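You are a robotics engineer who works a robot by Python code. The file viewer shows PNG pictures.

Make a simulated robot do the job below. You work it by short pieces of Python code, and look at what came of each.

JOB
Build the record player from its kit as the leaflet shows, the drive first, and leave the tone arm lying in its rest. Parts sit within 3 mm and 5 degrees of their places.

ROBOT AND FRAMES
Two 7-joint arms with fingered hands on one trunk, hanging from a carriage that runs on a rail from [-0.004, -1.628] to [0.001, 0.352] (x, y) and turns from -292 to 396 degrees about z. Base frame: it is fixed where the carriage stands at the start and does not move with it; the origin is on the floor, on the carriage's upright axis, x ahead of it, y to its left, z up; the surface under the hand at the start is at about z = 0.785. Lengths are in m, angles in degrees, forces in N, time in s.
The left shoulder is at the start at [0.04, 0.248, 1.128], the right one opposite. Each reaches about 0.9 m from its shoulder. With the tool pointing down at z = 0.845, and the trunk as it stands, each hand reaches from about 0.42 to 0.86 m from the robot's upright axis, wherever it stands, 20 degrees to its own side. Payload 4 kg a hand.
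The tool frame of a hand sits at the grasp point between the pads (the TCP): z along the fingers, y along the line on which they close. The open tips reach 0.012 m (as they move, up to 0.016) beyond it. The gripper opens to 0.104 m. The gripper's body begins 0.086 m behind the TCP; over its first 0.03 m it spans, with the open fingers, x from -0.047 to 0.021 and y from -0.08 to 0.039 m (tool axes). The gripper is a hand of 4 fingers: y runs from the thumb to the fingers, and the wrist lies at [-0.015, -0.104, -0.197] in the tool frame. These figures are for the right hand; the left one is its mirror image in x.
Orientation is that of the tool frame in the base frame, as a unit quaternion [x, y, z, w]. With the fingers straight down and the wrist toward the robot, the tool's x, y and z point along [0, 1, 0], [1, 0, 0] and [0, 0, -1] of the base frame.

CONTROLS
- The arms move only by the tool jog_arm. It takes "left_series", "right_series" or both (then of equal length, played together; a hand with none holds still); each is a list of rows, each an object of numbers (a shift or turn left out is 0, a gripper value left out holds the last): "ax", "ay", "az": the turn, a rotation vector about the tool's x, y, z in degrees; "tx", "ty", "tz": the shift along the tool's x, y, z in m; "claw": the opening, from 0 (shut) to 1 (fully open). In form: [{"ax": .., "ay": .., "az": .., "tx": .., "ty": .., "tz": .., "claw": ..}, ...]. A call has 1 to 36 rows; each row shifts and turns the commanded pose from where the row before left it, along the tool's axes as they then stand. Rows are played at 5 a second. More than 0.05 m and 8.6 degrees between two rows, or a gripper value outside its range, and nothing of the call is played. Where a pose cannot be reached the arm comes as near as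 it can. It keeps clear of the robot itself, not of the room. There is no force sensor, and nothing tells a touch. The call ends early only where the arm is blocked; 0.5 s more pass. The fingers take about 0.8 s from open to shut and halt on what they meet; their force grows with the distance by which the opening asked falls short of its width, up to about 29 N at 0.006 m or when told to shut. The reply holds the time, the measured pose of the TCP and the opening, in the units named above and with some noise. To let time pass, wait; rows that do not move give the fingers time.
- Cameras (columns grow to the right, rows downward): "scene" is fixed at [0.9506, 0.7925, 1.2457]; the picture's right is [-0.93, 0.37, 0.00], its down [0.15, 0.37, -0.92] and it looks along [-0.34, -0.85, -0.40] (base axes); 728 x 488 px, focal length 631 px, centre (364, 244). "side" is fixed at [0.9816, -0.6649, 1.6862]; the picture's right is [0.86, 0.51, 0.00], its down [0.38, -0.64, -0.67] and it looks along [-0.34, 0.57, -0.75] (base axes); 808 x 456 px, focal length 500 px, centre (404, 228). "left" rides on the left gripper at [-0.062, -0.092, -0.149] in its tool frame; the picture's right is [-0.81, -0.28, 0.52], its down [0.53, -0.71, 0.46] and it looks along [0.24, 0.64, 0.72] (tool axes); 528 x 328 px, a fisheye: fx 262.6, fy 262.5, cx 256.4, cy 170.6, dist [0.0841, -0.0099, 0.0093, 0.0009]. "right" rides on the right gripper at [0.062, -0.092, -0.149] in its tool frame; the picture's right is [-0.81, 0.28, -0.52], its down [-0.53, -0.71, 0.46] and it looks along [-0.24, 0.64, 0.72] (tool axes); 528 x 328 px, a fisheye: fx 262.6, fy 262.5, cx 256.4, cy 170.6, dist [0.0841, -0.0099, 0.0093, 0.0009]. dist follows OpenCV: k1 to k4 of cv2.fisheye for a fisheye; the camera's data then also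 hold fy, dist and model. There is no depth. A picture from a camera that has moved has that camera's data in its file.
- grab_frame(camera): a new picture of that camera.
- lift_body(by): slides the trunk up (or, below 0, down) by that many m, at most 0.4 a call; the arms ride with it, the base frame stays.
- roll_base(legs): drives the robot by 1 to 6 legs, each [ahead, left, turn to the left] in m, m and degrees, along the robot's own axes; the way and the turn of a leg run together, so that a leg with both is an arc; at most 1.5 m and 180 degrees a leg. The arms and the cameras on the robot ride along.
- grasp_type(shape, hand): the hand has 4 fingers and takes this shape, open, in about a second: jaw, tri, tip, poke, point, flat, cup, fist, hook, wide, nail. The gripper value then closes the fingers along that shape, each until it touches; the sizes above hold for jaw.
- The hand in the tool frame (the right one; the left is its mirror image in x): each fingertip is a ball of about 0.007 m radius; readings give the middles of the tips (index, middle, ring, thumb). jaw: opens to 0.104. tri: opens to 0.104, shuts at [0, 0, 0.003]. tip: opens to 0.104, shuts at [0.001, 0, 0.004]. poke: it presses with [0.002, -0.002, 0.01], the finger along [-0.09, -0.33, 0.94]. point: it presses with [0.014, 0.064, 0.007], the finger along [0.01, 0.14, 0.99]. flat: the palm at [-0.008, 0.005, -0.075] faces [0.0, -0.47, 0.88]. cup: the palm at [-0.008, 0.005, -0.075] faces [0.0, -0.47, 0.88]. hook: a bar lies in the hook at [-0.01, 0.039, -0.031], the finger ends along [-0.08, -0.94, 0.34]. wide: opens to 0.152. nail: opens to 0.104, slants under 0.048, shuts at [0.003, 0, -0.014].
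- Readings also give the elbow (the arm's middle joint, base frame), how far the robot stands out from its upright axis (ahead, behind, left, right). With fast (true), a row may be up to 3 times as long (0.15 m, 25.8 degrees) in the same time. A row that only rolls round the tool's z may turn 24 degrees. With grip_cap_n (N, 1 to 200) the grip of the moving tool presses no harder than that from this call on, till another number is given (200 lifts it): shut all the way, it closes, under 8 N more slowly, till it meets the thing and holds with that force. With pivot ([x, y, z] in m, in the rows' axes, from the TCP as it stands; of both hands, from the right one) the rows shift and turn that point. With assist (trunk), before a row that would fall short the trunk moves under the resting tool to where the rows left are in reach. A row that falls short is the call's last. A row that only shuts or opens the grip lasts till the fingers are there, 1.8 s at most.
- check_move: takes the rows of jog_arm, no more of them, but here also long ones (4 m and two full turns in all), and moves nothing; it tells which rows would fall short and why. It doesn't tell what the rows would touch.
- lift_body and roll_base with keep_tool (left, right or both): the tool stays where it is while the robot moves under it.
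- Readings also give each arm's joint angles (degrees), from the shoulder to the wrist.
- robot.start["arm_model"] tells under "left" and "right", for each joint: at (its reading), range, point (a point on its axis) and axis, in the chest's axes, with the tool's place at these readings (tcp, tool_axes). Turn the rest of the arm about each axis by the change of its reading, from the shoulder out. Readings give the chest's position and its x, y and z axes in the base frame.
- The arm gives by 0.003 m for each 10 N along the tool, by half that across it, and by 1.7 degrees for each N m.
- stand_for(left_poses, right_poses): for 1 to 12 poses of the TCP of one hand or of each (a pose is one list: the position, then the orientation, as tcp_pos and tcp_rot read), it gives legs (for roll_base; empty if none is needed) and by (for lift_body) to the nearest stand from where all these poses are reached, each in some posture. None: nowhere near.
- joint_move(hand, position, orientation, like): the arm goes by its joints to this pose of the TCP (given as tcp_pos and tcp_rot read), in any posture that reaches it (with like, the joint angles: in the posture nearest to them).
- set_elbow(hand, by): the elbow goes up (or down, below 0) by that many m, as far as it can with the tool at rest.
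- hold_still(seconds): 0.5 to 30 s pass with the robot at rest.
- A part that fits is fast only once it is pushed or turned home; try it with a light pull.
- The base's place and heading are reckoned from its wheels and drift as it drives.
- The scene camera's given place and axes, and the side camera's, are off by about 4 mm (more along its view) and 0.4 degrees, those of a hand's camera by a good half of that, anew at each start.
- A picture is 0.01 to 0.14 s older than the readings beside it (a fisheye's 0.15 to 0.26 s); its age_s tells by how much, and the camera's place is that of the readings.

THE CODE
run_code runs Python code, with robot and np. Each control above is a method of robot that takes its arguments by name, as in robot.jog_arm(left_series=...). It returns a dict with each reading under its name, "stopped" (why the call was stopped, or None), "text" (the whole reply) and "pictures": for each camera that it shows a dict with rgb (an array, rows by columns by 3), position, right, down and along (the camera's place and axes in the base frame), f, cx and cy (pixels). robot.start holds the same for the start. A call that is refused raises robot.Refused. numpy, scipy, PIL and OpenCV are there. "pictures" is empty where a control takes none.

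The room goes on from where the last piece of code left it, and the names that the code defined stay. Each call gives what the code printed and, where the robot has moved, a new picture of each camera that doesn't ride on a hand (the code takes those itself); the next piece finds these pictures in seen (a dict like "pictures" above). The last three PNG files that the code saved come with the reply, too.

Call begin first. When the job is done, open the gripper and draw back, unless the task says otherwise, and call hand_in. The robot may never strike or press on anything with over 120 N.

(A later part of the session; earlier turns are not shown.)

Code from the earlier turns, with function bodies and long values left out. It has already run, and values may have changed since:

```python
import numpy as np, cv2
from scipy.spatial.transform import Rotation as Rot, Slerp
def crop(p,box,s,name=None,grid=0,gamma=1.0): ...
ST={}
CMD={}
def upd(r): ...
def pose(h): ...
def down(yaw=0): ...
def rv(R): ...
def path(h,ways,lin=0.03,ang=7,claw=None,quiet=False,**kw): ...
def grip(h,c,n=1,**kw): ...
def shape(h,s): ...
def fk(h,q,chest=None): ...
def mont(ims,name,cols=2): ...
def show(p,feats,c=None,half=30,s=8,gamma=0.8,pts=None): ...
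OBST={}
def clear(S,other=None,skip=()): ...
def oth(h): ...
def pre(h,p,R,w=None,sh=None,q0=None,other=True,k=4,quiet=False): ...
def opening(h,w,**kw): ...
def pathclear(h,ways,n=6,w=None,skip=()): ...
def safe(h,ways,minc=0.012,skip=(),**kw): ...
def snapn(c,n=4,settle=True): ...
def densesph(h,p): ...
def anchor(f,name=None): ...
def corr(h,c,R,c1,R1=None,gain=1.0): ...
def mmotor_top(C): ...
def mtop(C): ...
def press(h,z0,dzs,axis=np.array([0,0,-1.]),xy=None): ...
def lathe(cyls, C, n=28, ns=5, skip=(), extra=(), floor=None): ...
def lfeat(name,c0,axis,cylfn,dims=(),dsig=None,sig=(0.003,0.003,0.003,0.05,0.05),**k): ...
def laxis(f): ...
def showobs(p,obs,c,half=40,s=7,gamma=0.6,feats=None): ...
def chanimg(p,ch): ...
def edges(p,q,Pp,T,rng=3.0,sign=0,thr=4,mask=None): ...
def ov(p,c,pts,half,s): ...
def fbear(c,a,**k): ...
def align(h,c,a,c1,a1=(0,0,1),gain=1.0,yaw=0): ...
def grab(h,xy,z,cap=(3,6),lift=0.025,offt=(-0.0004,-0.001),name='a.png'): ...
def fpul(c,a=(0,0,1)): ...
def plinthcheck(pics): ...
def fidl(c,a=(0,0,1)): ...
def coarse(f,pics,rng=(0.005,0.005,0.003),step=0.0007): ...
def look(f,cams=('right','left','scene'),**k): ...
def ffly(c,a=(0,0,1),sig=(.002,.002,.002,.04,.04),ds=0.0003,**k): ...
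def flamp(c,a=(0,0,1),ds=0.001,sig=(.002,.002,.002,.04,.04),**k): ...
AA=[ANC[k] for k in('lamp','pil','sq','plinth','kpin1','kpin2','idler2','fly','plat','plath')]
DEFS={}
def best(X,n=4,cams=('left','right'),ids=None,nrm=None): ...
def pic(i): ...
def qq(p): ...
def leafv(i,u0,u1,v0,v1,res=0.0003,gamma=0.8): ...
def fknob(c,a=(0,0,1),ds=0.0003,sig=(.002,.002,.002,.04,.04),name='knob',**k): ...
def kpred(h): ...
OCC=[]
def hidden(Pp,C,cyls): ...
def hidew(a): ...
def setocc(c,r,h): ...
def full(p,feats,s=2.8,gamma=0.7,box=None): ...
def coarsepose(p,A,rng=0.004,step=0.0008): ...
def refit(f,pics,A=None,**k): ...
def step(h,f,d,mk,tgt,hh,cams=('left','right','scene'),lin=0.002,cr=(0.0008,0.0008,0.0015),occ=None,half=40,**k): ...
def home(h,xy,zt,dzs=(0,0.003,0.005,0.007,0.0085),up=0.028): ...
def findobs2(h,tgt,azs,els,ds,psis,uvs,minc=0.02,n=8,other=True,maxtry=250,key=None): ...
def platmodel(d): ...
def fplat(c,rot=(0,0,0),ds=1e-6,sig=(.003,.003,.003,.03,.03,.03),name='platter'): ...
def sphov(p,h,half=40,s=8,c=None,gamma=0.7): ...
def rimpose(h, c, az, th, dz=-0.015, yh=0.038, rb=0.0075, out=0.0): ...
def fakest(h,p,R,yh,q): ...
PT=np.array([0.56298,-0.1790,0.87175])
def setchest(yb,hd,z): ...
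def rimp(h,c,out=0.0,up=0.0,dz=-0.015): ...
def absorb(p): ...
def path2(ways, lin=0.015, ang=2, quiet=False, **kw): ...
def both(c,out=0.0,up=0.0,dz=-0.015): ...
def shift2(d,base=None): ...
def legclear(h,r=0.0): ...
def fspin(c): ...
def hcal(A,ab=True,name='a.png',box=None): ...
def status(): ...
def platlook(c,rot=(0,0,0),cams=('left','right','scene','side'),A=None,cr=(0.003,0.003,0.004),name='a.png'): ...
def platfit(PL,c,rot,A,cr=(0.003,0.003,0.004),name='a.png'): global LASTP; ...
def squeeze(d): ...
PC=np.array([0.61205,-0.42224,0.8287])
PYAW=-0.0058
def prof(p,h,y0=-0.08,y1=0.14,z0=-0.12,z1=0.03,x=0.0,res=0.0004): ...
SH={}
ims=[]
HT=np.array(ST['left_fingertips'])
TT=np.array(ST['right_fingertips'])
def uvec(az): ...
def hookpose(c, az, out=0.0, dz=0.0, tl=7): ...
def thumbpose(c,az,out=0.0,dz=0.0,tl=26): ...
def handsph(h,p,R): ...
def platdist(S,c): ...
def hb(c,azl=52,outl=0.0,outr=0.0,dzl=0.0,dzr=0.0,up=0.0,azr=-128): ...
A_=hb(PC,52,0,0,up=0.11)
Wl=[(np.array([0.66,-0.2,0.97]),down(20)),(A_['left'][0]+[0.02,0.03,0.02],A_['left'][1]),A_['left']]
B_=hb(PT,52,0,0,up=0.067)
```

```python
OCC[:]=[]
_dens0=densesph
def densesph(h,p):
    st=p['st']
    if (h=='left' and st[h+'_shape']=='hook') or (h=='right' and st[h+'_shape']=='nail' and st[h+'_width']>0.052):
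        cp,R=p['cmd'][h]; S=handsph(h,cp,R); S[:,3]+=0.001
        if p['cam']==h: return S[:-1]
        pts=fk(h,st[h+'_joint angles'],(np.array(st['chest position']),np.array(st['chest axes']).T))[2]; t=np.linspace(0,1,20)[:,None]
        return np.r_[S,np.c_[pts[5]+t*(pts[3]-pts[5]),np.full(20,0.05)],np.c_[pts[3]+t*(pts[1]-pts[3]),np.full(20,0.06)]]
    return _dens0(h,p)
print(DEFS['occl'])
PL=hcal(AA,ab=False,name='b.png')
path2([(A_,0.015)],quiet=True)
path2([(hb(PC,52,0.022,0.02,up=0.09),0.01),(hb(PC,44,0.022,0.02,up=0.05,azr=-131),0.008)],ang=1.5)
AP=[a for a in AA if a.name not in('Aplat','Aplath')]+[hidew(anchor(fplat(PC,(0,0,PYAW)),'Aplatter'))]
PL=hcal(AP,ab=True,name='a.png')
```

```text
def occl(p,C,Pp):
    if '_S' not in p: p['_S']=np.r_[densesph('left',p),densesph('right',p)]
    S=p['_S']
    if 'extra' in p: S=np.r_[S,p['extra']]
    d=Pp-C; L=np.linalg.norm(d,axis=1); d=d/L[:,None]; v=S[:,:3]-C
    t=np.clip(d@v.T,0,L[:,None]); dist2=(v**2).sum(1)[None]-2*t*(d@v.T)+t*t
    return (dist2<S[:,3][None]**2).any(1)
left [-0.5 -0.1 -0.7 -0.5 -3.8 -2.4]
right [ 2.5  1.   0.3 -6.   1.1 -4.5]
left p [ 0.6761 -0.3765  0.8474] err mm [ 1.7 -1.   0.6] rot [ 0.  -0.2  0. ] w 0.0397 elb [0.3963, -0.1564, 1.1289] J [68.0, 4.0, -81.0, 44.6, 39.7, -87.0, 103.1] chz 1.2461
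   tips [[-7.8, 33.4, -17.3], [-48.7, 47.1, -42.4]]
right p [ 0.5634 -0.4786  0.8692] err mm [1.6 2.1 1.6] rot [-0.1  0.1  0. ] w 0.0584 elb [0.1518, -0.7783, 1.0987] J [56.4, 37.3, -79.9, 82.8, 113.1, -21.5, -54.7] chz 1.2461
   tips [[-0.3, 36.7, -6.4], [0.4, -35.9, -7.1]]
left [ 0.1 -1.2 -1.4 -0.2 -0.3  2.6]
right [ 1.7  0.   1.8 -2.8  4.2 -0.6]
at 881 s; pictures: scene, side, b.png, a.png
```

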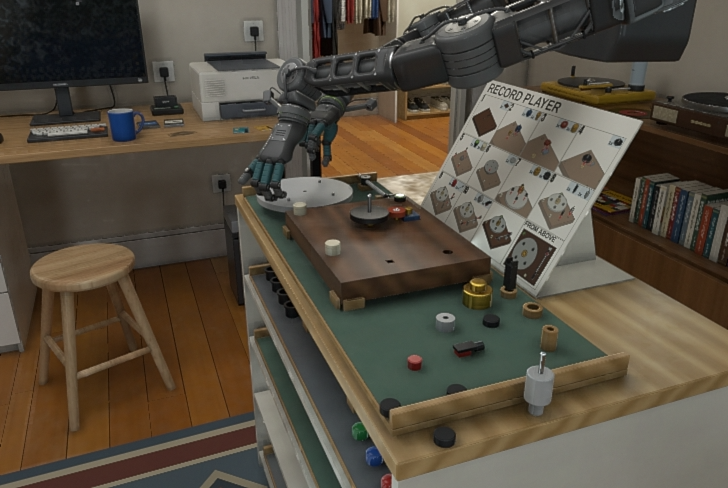

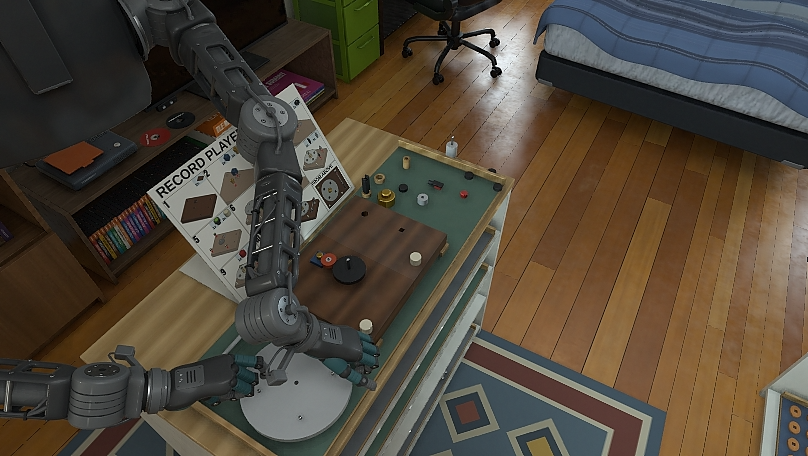

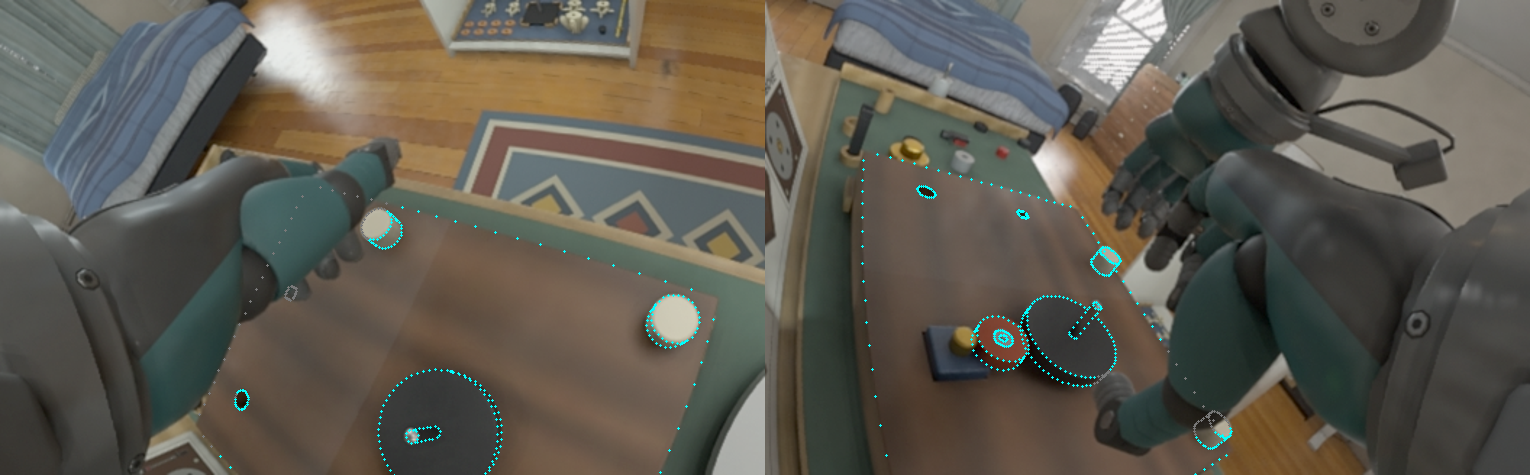

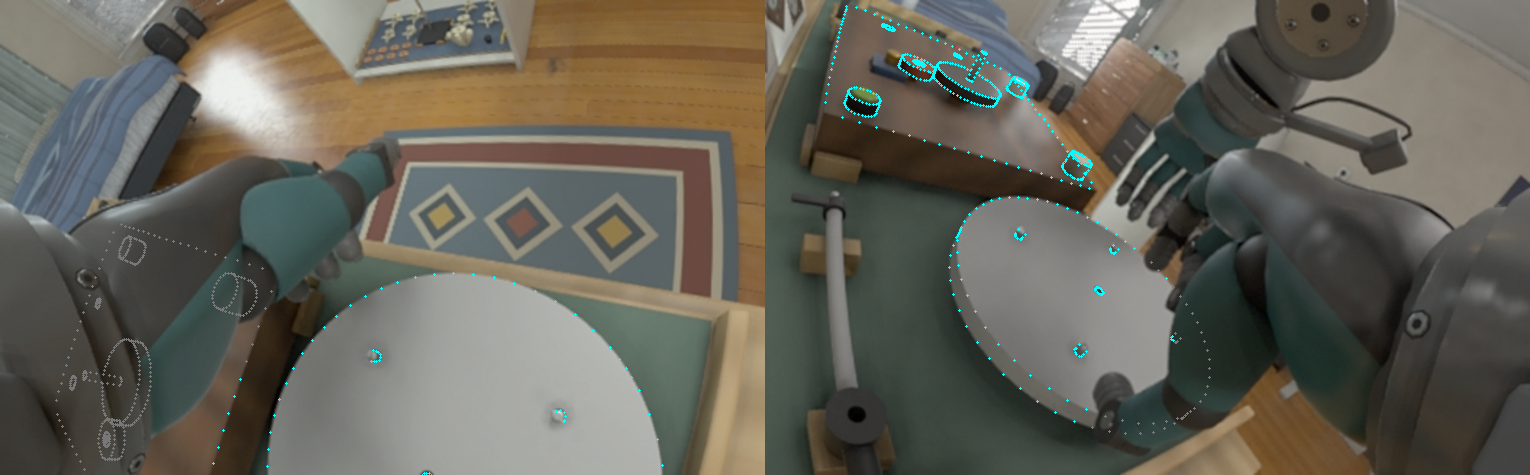

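```python
path2([(hb(PC,41,0.021,0.019,up=0.035,azr=-134),0.005),(hb(PC,41,0.021,0.019,up=0.008,azr=-134),0.004)],ang=1.5)
PL=hcal(AP,ab=True,name='a.png')
ps=[snapn('scene',3,settle=False),snapn('side',3,settle=False)]
mont([show(ps[0],[],c=PC+[0.05,0.06,0],half=40,s=7),show(ps[1],[],c=PC,half=90,s=3.1)],'b.png',2)
```

```text
left p [ 0.6768 -0.3797  0.8057] err mm [ 0.7 -0.2  0.9] rot [ 0.  -0.2 -0.4] w 0.0397 elb [0.3818, -0.1729, 1.1175] J [65.4, 0.5, -81.7, 36.9, 38.0, -79.9, 99.6] chz 1.2461
   tips [[-7.8, 33.4, -17.3], [-48.7, 47.1, -42.4]]
right p [ 0.5598 -0.4763  0.8251] err mm [ 0.3  1.  -0.5] rot [-0.2  0.3  0.1] w 0.0584 elb [0.1487, -0.764, 1.0721] J [51.1, 34.9, -78.6, 79.5, 111.7, -17.8, -56.9] chz 1.2461
   tips [[-0.3, 36.7, -6.4], [0.4, -35.9, -7.1]]
left [-0.  -0.   0.8  1.  -1.1 -0.2]
right [ 0.4  0.  -0.8 -2.2  3.8  2. ]
at 884 s; pictures: scene, side, a.png, b.png
```

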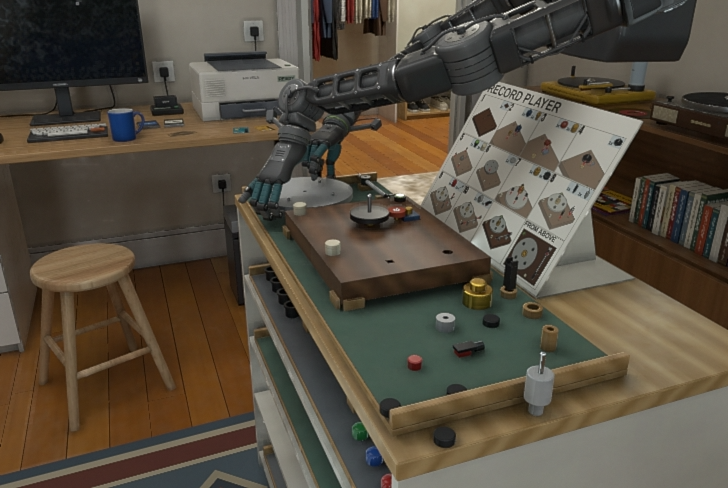

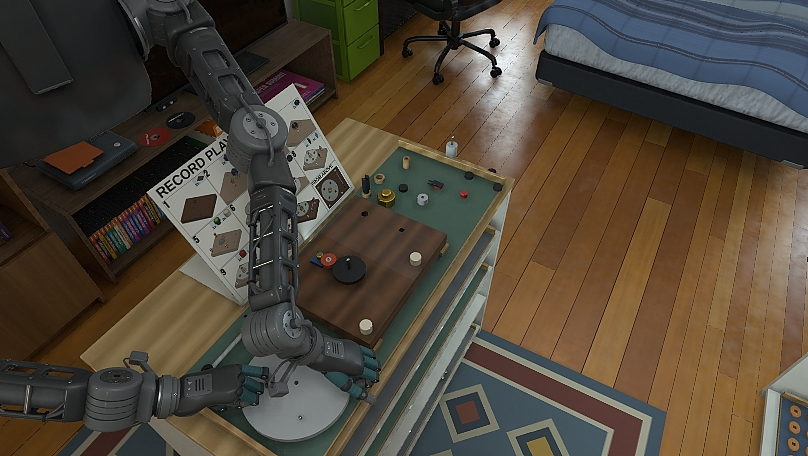

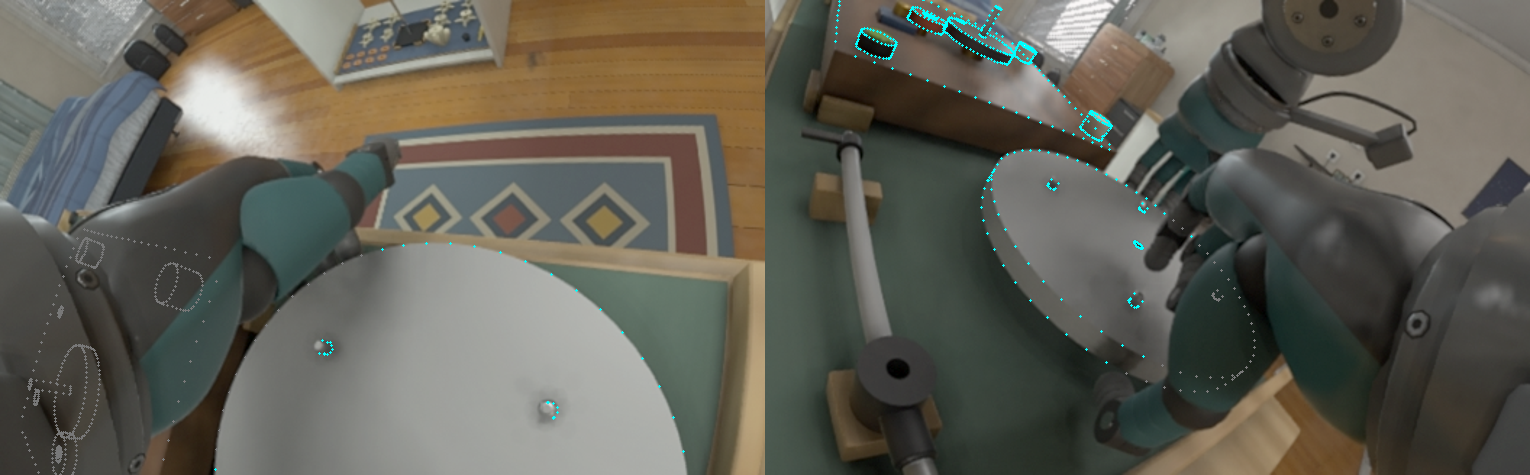

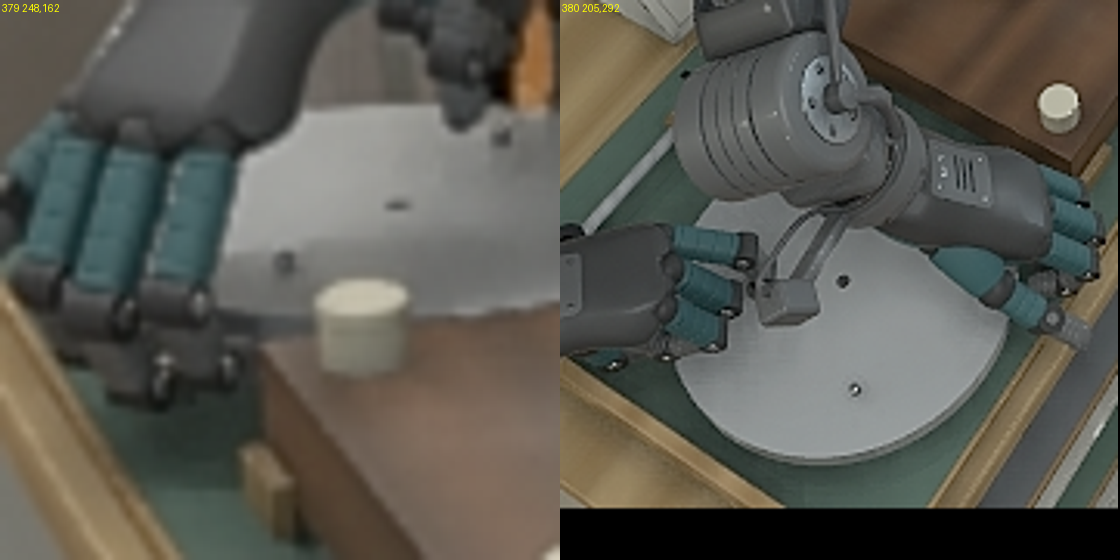

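```python
def st2():
    upd(robot.hold_still(seconds=0.5))
    for h in CMD:
        p,R=pose(h); print('  ',h,'err',np.round((p-CMD[h][0])*1000,1),'rot',np.round(rv(R@CMD[h][1].T),1),'tips',np.round(np.array(ST[h+'_fingertips'])[[0,1,2] if h=='left' else [0,3]]*1000,1).tolist())
path2([(hb(PC,41,0.021,0.019,0.002,-0.002,azr=-134),0.002),(hb(PC,46,0.014,0.008,0.002,-0.002,azr=-131),0.003),(hb(PC,52,0.011,0.001,0.002,-0.002),0.003)],ang=1.0,quiet=True); st2()
path2([(hb(PC,52,0.011,0.0,0.0002,-0.002),0.001)],quiet=True); st2()
path2([(hb(PC,52,0.0,0.0,0.0002,-0.002),0.001)],quiet=True); st2()
f=platlook(PC,(0,0,PYAW),cr=(0.002,0.002,0.002))
```

```text
left err [ 1.9 -0.7 -0.7] rot [-0.  -0.3 -0.2] tips [[-7.8, 33.4, -17.3], [11.0, 36.9, -9.3], [27.9, 31.3, -16.1]]
   right err [0.7 1.2 1.1] rot [ 0.1 -0.2 -0.3] tips [[-0.3, 36.7, -6.4], [0.4, -35.9, -7.1]]
   left err [ 2.3  0.2 -0.6] rot [-0.  -0.3 -0.2] tips [[-7.8, 33.4, -17.3], [11.0, 36.9, -9.3], [27.9, 31.3, -16.1]]
   right err [ 0.7 -0.4  1.7] rot [ 0.1 -0.2 -0.3] tips [[-0.3, 36.7, -6.4], [0.4, -35.9, -7.1]]
   left err [ 0.4  1.8 -1.2] rot [-0.  -0.3 -0.2] tips [[-7.8, 33.4, -17.3], [11.0, 36.9, -9.3], [27.9, 31.3, -16.1]]
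   right err [ 0.6 -0.4  1.6] rot [ 0.1 -0.2 -0.4] tips [[-0.3, 36.7, -6.4], [0.4, -35.9, -7.1]]
fixed cams [ 612.09 -422.14  828.44] [-0.05  0.08 -1.02]
all [ 612.09 -422.12  828.56] [ 0.18  0.02 -0.66] [('left', [0.3, 0.5, -0.5, -1.8, -2.6, -0.9]), ('right', [0.3, 0.3, 0.2, 3.0, -5.4, -6.1])]
[('left', 'platter', 42), ('left', 'Aplinth', 21), ('left', 'AknobA', 53), ('right', 'platter', 83), ('right', 'Aplinth', 52), ('right', 'AknobA', 43), ('right', 'AknobB', 42), ('right', 'AlampA', 46), ('scene', 'platter', 79), ('scene', 'Apil', 24), ('scene', 'Asq', 24), ('scene', 'Aplinth', 78), ('scene', 'AknobA', 53), ('scene', 'AknobB', 48), ('scene', 'AlampA', 50), ('side', 'platter', 73), ('side', 'Apil', 24), ('side', 'Asq', 24), ('side', 'Aplinth', 66), ('side', 'AknobA', 53), ('side', 'AknobB', 53)]
at 893 s; pictures: scene, side, a.png
```

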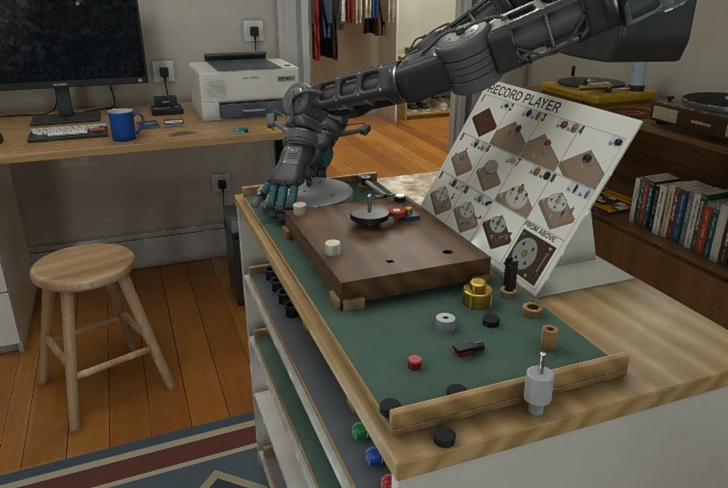

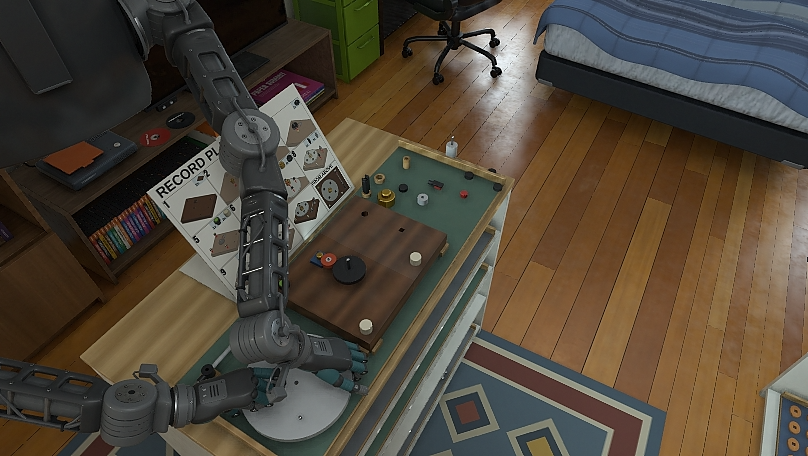

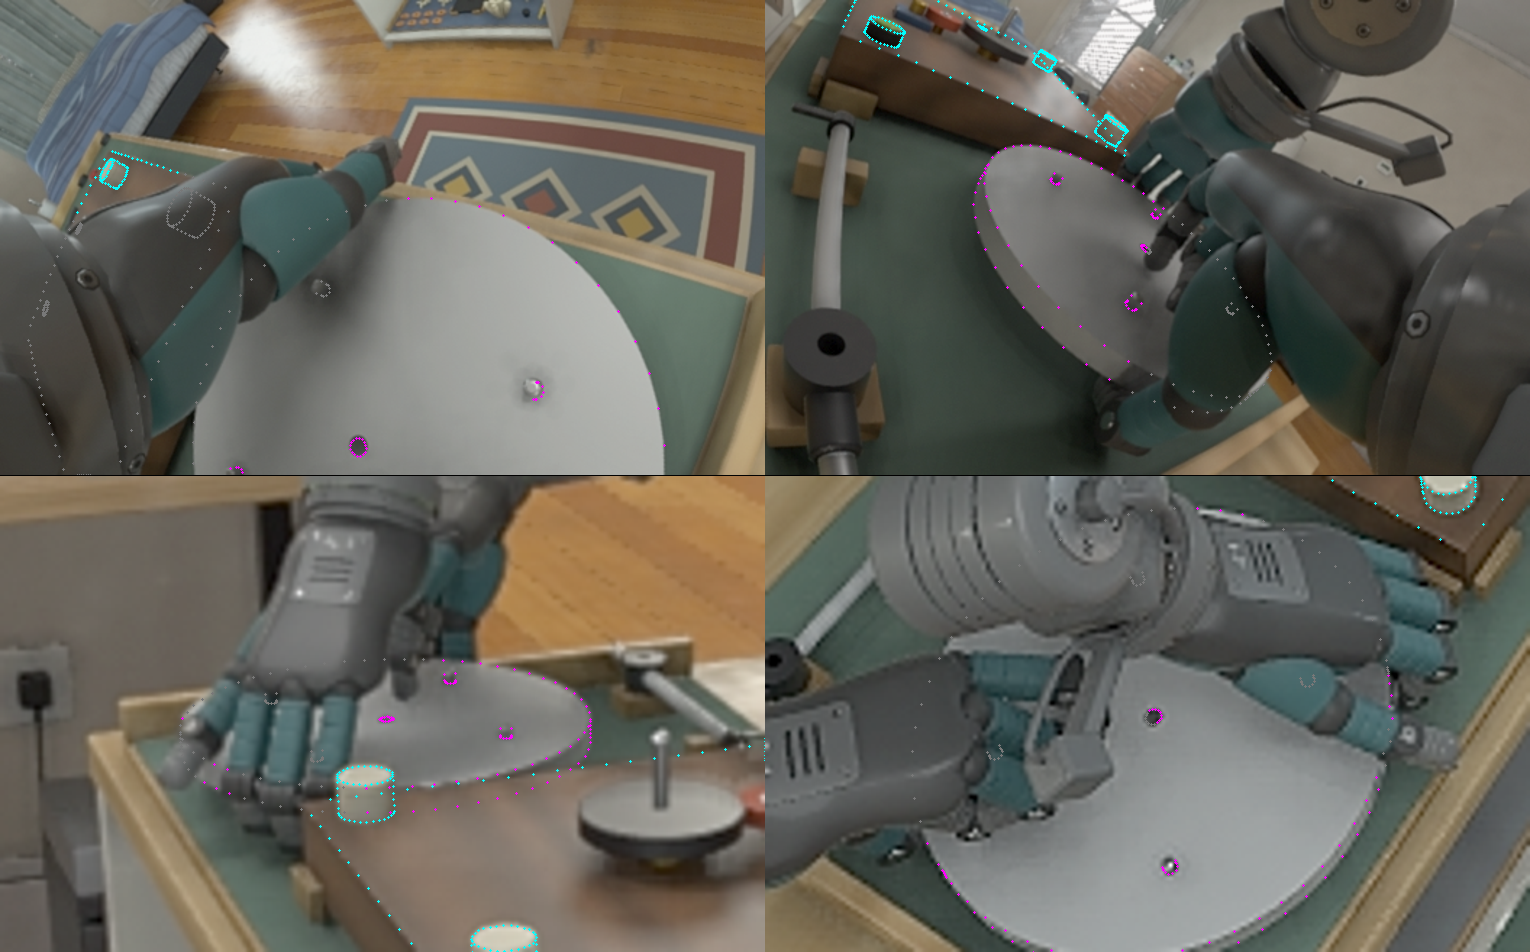

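```python
path2([(hb(PC,52,0.0,0.0,0.0005,-0.0005),0.001),(hb(PC,52,0.0,0.0,0.0065,0.0055),0.001)],quiet=True); st2()
f=platlook(PC+[0,0,0.004],(0,0,PYAW),cr=(0.002,0.002,0.004))
```

```text
left err [-0.5  0.9 -0.7] rot [-0.7 -0.  -0.2] tips [[-8.8, 32.6, -16.5], [11.0, 36.9, -9.3], [28.1, 31.1, -14.7]]
   right err [-2.5 -0.  -0.8] rot [ 0.3 -0.3 -0.2] tips [[-0.3, 36.7, -6.4], [-0.3, -37.8, -7.4]]
fixed cams [ 611.7  -422.24  831.45] [0.51 0.18 0.1 ]
all [ 611.69 -422.02  831.56] [ 0.88  0.43 -0.28] [('left', [-1.0, 0.6, -1.6, -10.8, -1.2, -1.6]), ('right', [-1.0, -0.4, -1.0, 3.5, -7.9, -5.8])]
[('left', 'platter', 39), ('left', 'Aplinth', 21), ('left', 'AknobA', 53), ('right', 'platter', 82), ('right', 'Asq', 10), ('right', 'Aplinth', 52), ('right', 'AknobA', 44), ('right', 'AknobB', 48), ('right', 'AlampA', 43), ('scene', 'platter', 86), ('scene', 'Apil', 24), ('scene', 'Asq', 24), ('scene', 'Aplinth', 78), ('scene', 'AknobA', 53), ('scene', 'AknobB', 51), ('scene', 'AlampA', 49), ('side', 'platter', 72), ('side', 'Apil', 24), ('side', 'Asq', 24), ('side', 'Aplinth', 66), ('side', 'AknobA', 53), ('side', 'AknobB', 53)]
at 896 s; pictures: scene, side, a.png
```

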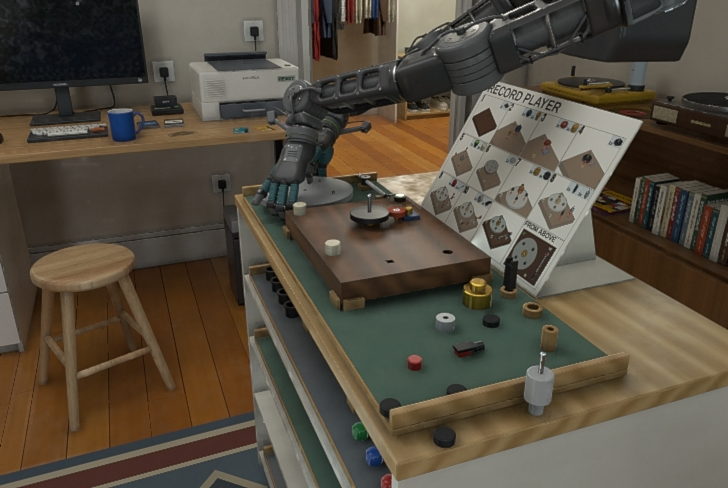

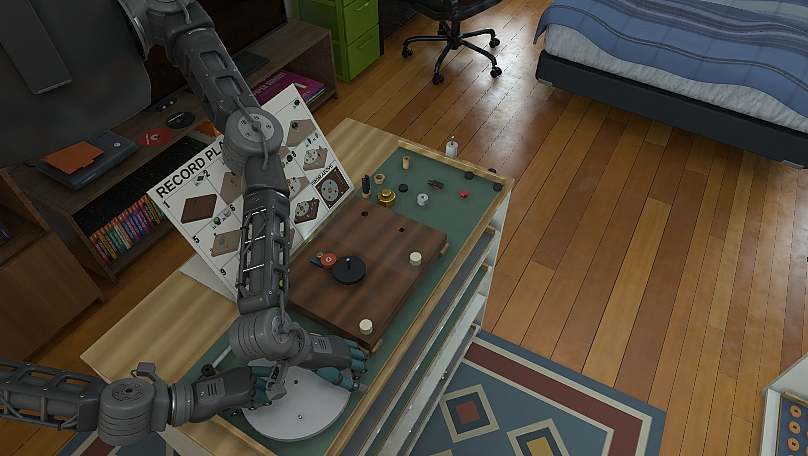

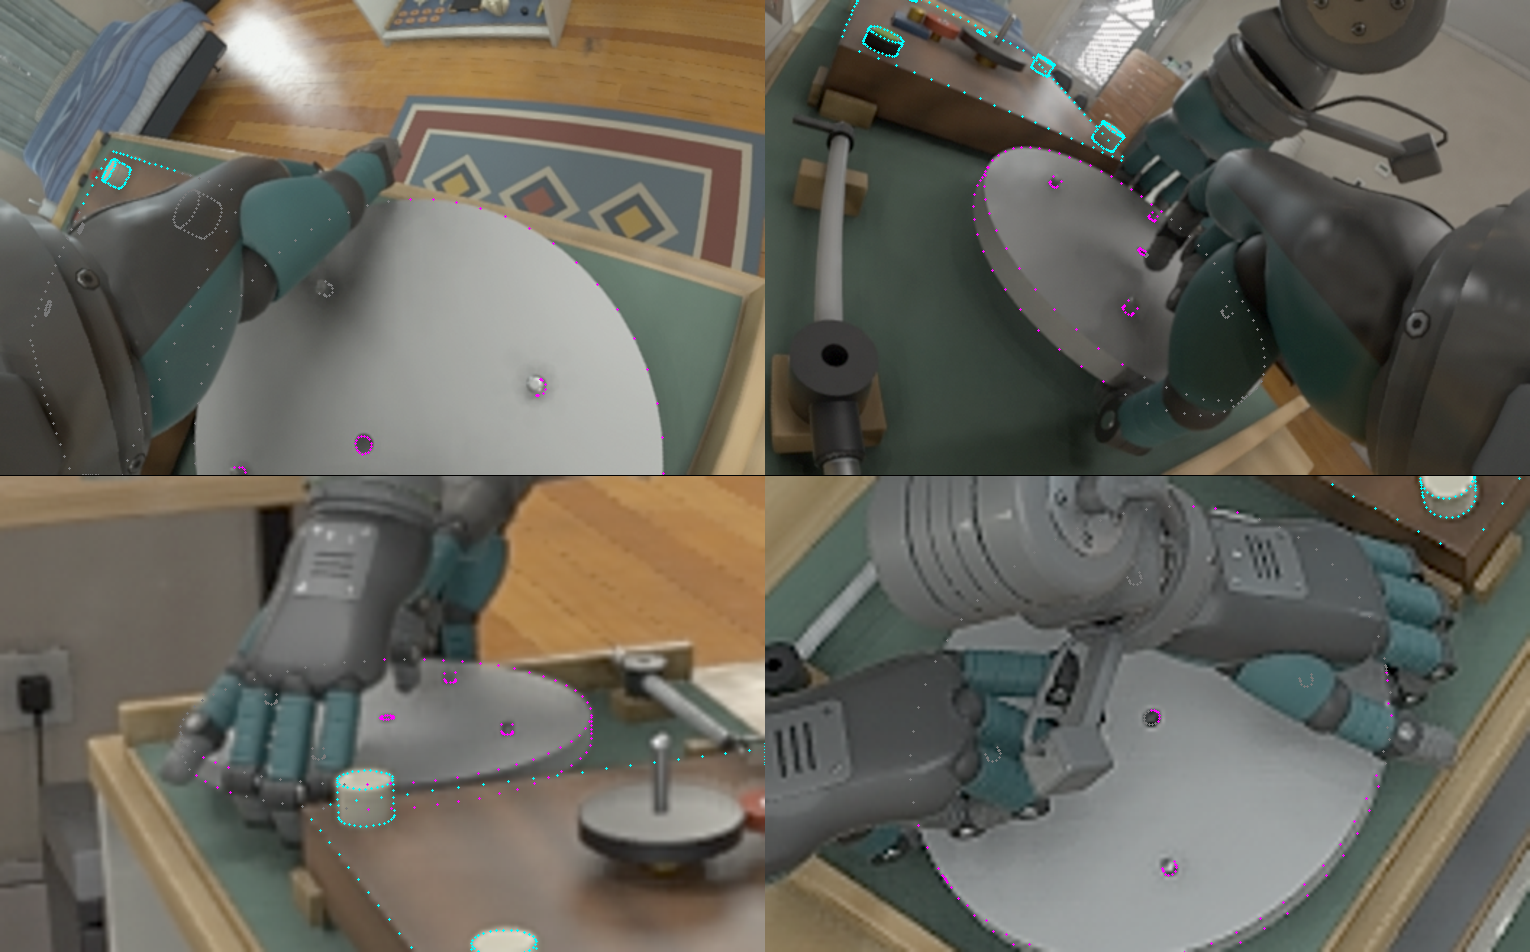

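```python
path2([(shift2([0,0,0.004]),0.001)],quiet=True)
f=platlook(f.x[:3]+[0,0,0.004],f.x[3:6],cr=(0.001,0.001,0.002),name=None)
upd(robot.hold_still(seconds=8)); st2()
f=platlook(f.x[:3],f.x[3:6],cr=None)
```

```text
fixed cams [ 611.63 -422.05  834.63] [ 0.44 -0.   -0.85]
all [ 611.73 -421.89  834.97] [ 0.75  0.17 -0.69] [('left', [-0.6, 0.5, -2.3, -9.8, 2.0, -2.6]), ('right', [-1.3, 0.5, -2.1, 7.2, -7.3, -7.1])]
[('left', 'platter', 42), ('left', 'Aplinth', 19), ('left', 'AknobA', 53), ('right', 'platter', 82), ('right', 'Apil', 4), ('right', 'Asq', 9), ('right', 'Aplinth', 59), ('right', 'AknobA', 49), ('right', 'AknobB', 49), ('right', 'AlampA', 44), ('scene', 'platter', 76), ('scene', 'Apil', 24), ('scene', 'Asq', 24), ('scene', 'Aplinth', 78), ('scene', 'AknobA', 53), ('scene', 'AknobB', 52), ('scene', 'AlampA', 49), ('side', 'platter', 72), ('side', 'Apil', 24), ('side', 'Asq', 24), ('side', 'Aplinth', 66), ('side', 'AknobA', 53), ('side', 'AknobB', 53)]
   left err [-0.2  0.2 -2.3] rot [-0.5  0.  -0.2] tips [[-7.4, 33.4, -16.1], [11.0, 36.9, -9.3], [28.1, 32.0, -16.4]]
   right err [-0.1 -0.  -0.8] rot [ 0.3 -0.3 -0.2] tips [[-0.3, 36.7, -6.4], [-0.3, -36.1, -6.9]]
fixed cams [ 611.74 -421.81  834.82] [ 0.55  0.2  -0.16]
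all [ 611.95 -421.75  835.16] [ 0.6   0.13 -0.39] [('left', [-0.6, 0.3, -2.4, -9.7, 0.8, -2.2]), ('right', [-1.1, 0.2, -1.7, 6.1, -7.0, -5.9])]
[('left', 'platter', 41), ('left', 'Aplinth', 19), ('left', 'AknobA', 53), ('right', 'platter', 83), ('right', 'Apil', 5), ('right', 'Asq', 10), ('right', 'Aplinth', 59), ('right', 'AknobA', 49), ('right', 'AknobB', 48), ('right', 'AlampA', 45), ('scene', 'platter', 81), ('scene', 'Apil', 24), ('scene', 'Asq', 24), ('scene', 'Aplinth', 78), ('scene', 'AknobA', 53), ('scene', 'AknobB', 52), ('scene', 'AlampA', 49), ('side', 'platter', 71), ('side', 'Apil', 24), ('side', 'Asq', 24), ('side', 'Aplinth', 66), ('side', 'AknobA', 53), ('side', 'AknobB', 53)]
at 907 s; pictures: scene, side, a.png
```

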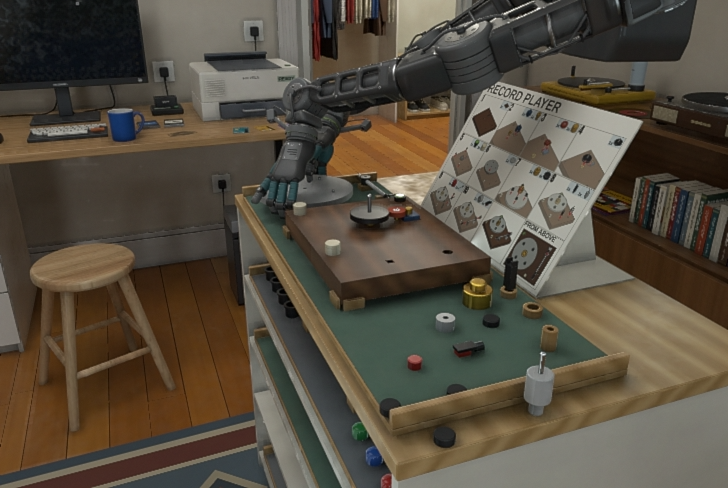

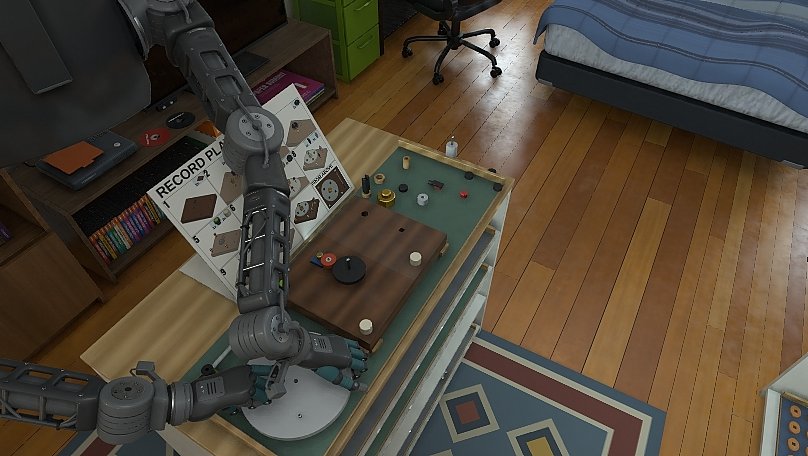

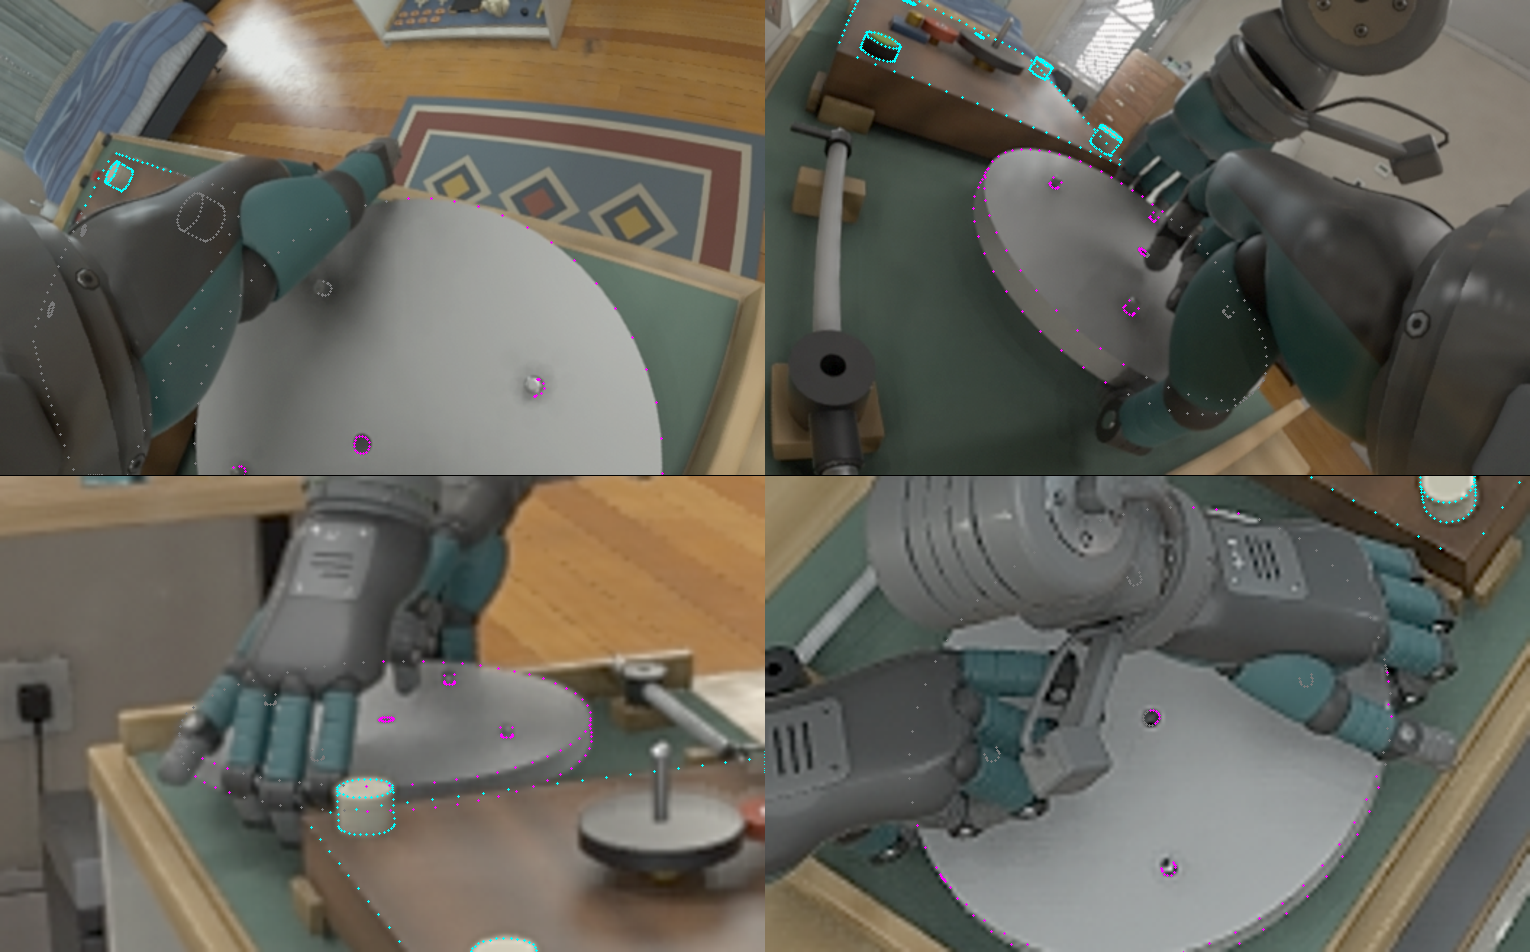

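```python
def ease2(d,n=None,vmax=0.005,dR=None,c=None):
    d=np.array(d,float); n=n or int(min(36,max(4,np.ceil(np.linalg.norm(d)*1.5/vmax))))
    s=(1-np.cos(np.linspace(0,np.pi,n+1)[1:]))/2; base={h:CMD[h] for h in CMD}; W=[]
    for t in s:
        if dR is None: W.append((shift2(d*t,base),1.0))
        else:
            Rt=Rot.from_rotvec(np.array(dR)*t).as_matrix(); W.append(({h:(c+d*t+Rt@(base[h][0]-c),Rt@base[h][1]) for h in CMD},1.0))
    path2(W,quiet=True,ang=8)
ease2([0,0,0.04]); f=platlook(f.x[:3]+[0,0,0.04],f.x[3:6],cr=(0.002,0.002,0.002),name=None)
ease2([0,0,0.048]); st2()
f=platlook(f.x[:3]+[0,0,0.048],f.x[3:6],cr=(0.002,0.002,0.002))
crop(LASTP[2],(240,130,400,240),7,'b.png',gamma=0.6)
```

```text
fixed cams [ 611.46 -422.35  875.28] [ 0.44 -0.09 -0.57]
all [ 611.31 -422.23  875.22] [ 0.6   0.33 -0.5 ] [('left', [-1.2, 0.7, -1.5, -0.1, 0.0, -2.8]), ('right', [-2.3, 0.1, -1.3, 3.7, -5.4, -9.2])]
[('left', 'platter', 38), ('left', 'Aplinth', 4), ('right', 'platter', 87), ('right', 'Apil', 20), ('right', 'Asq', 24), ('right', 'Aplinth', 54), ('right', 'AknobA', 41), ('right', 'AknobB', 10), ('right', 'AlampA', 51), ('scene', 'platter', 87), ('scene', 'Apil', 24), ('scene', 'Asq', 24), ('scene', 'Aplinth', 78), ('scene', 'AknobA', 53), ('scene', 'AknobB', 53), ('scene', 'AlampA', 51), ('side', 'platter', 67), ('side', 'Apil', 24), ('side', 'Asq', 24), ('side', 'Aplinth', 62), ('side', 'AknobA', 53), ('side', 'AknobB', 53)]
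   left err [ 0.1  0.1 -1.8] rot [-0.7 -0.  -0.2] tips [[-8.7, 32.8, -16.6], [11.0, 36.9, -9.3], [28.5, 32.3, -13.9]]
   right err [-1.4  1.3 -1.2] rot [ 0.3 -0.3 -0.2] tips [[-0.3, 36.7, -6.4], [0.7, -36.8, -6.9]]
fixed cams [ 611.43 -421.49  923.56] [ 0.28  0.06 -0.43]
all [ 611.65 -421.7   923.78] [ 0.07 -0.2  -0.24] [('left', [-0.6, 0.8, -1.3, 1.0, 0.6, 1.5]), ('right', [-1.1, -0.6, -0.8, 5.9, -5.2, -6.4])]
[('left', 'platter', 40), ('right', 'platter', 85), ('right', 'Apil', 24), ('right', 'Asq', 24), ('right', 'Aplinth', 55), ('right', 'AknobA', 49), ('right', 'AlampA', 51), ('scene', 'platter', 79), ('scene', 'Apil', 24), ('scene', 'Asq', 24), ('scene', 'Aplinth', 78), ('scene', 'AknobA', 53), ('scene', 'AknobB', 53), ('scene', 'AlampA', 50), ('side', 'platter', 72), ('side', 'Apil', 24), ('side', 'Asq', 24), ('side', 'Aplinth', 54), ('side', 'AknobA', 53), ('side', 'AknobB', 44), ('side', 'AlampA', 9)]
at 914 s; pictures: scene, side, a.png, b.png
```

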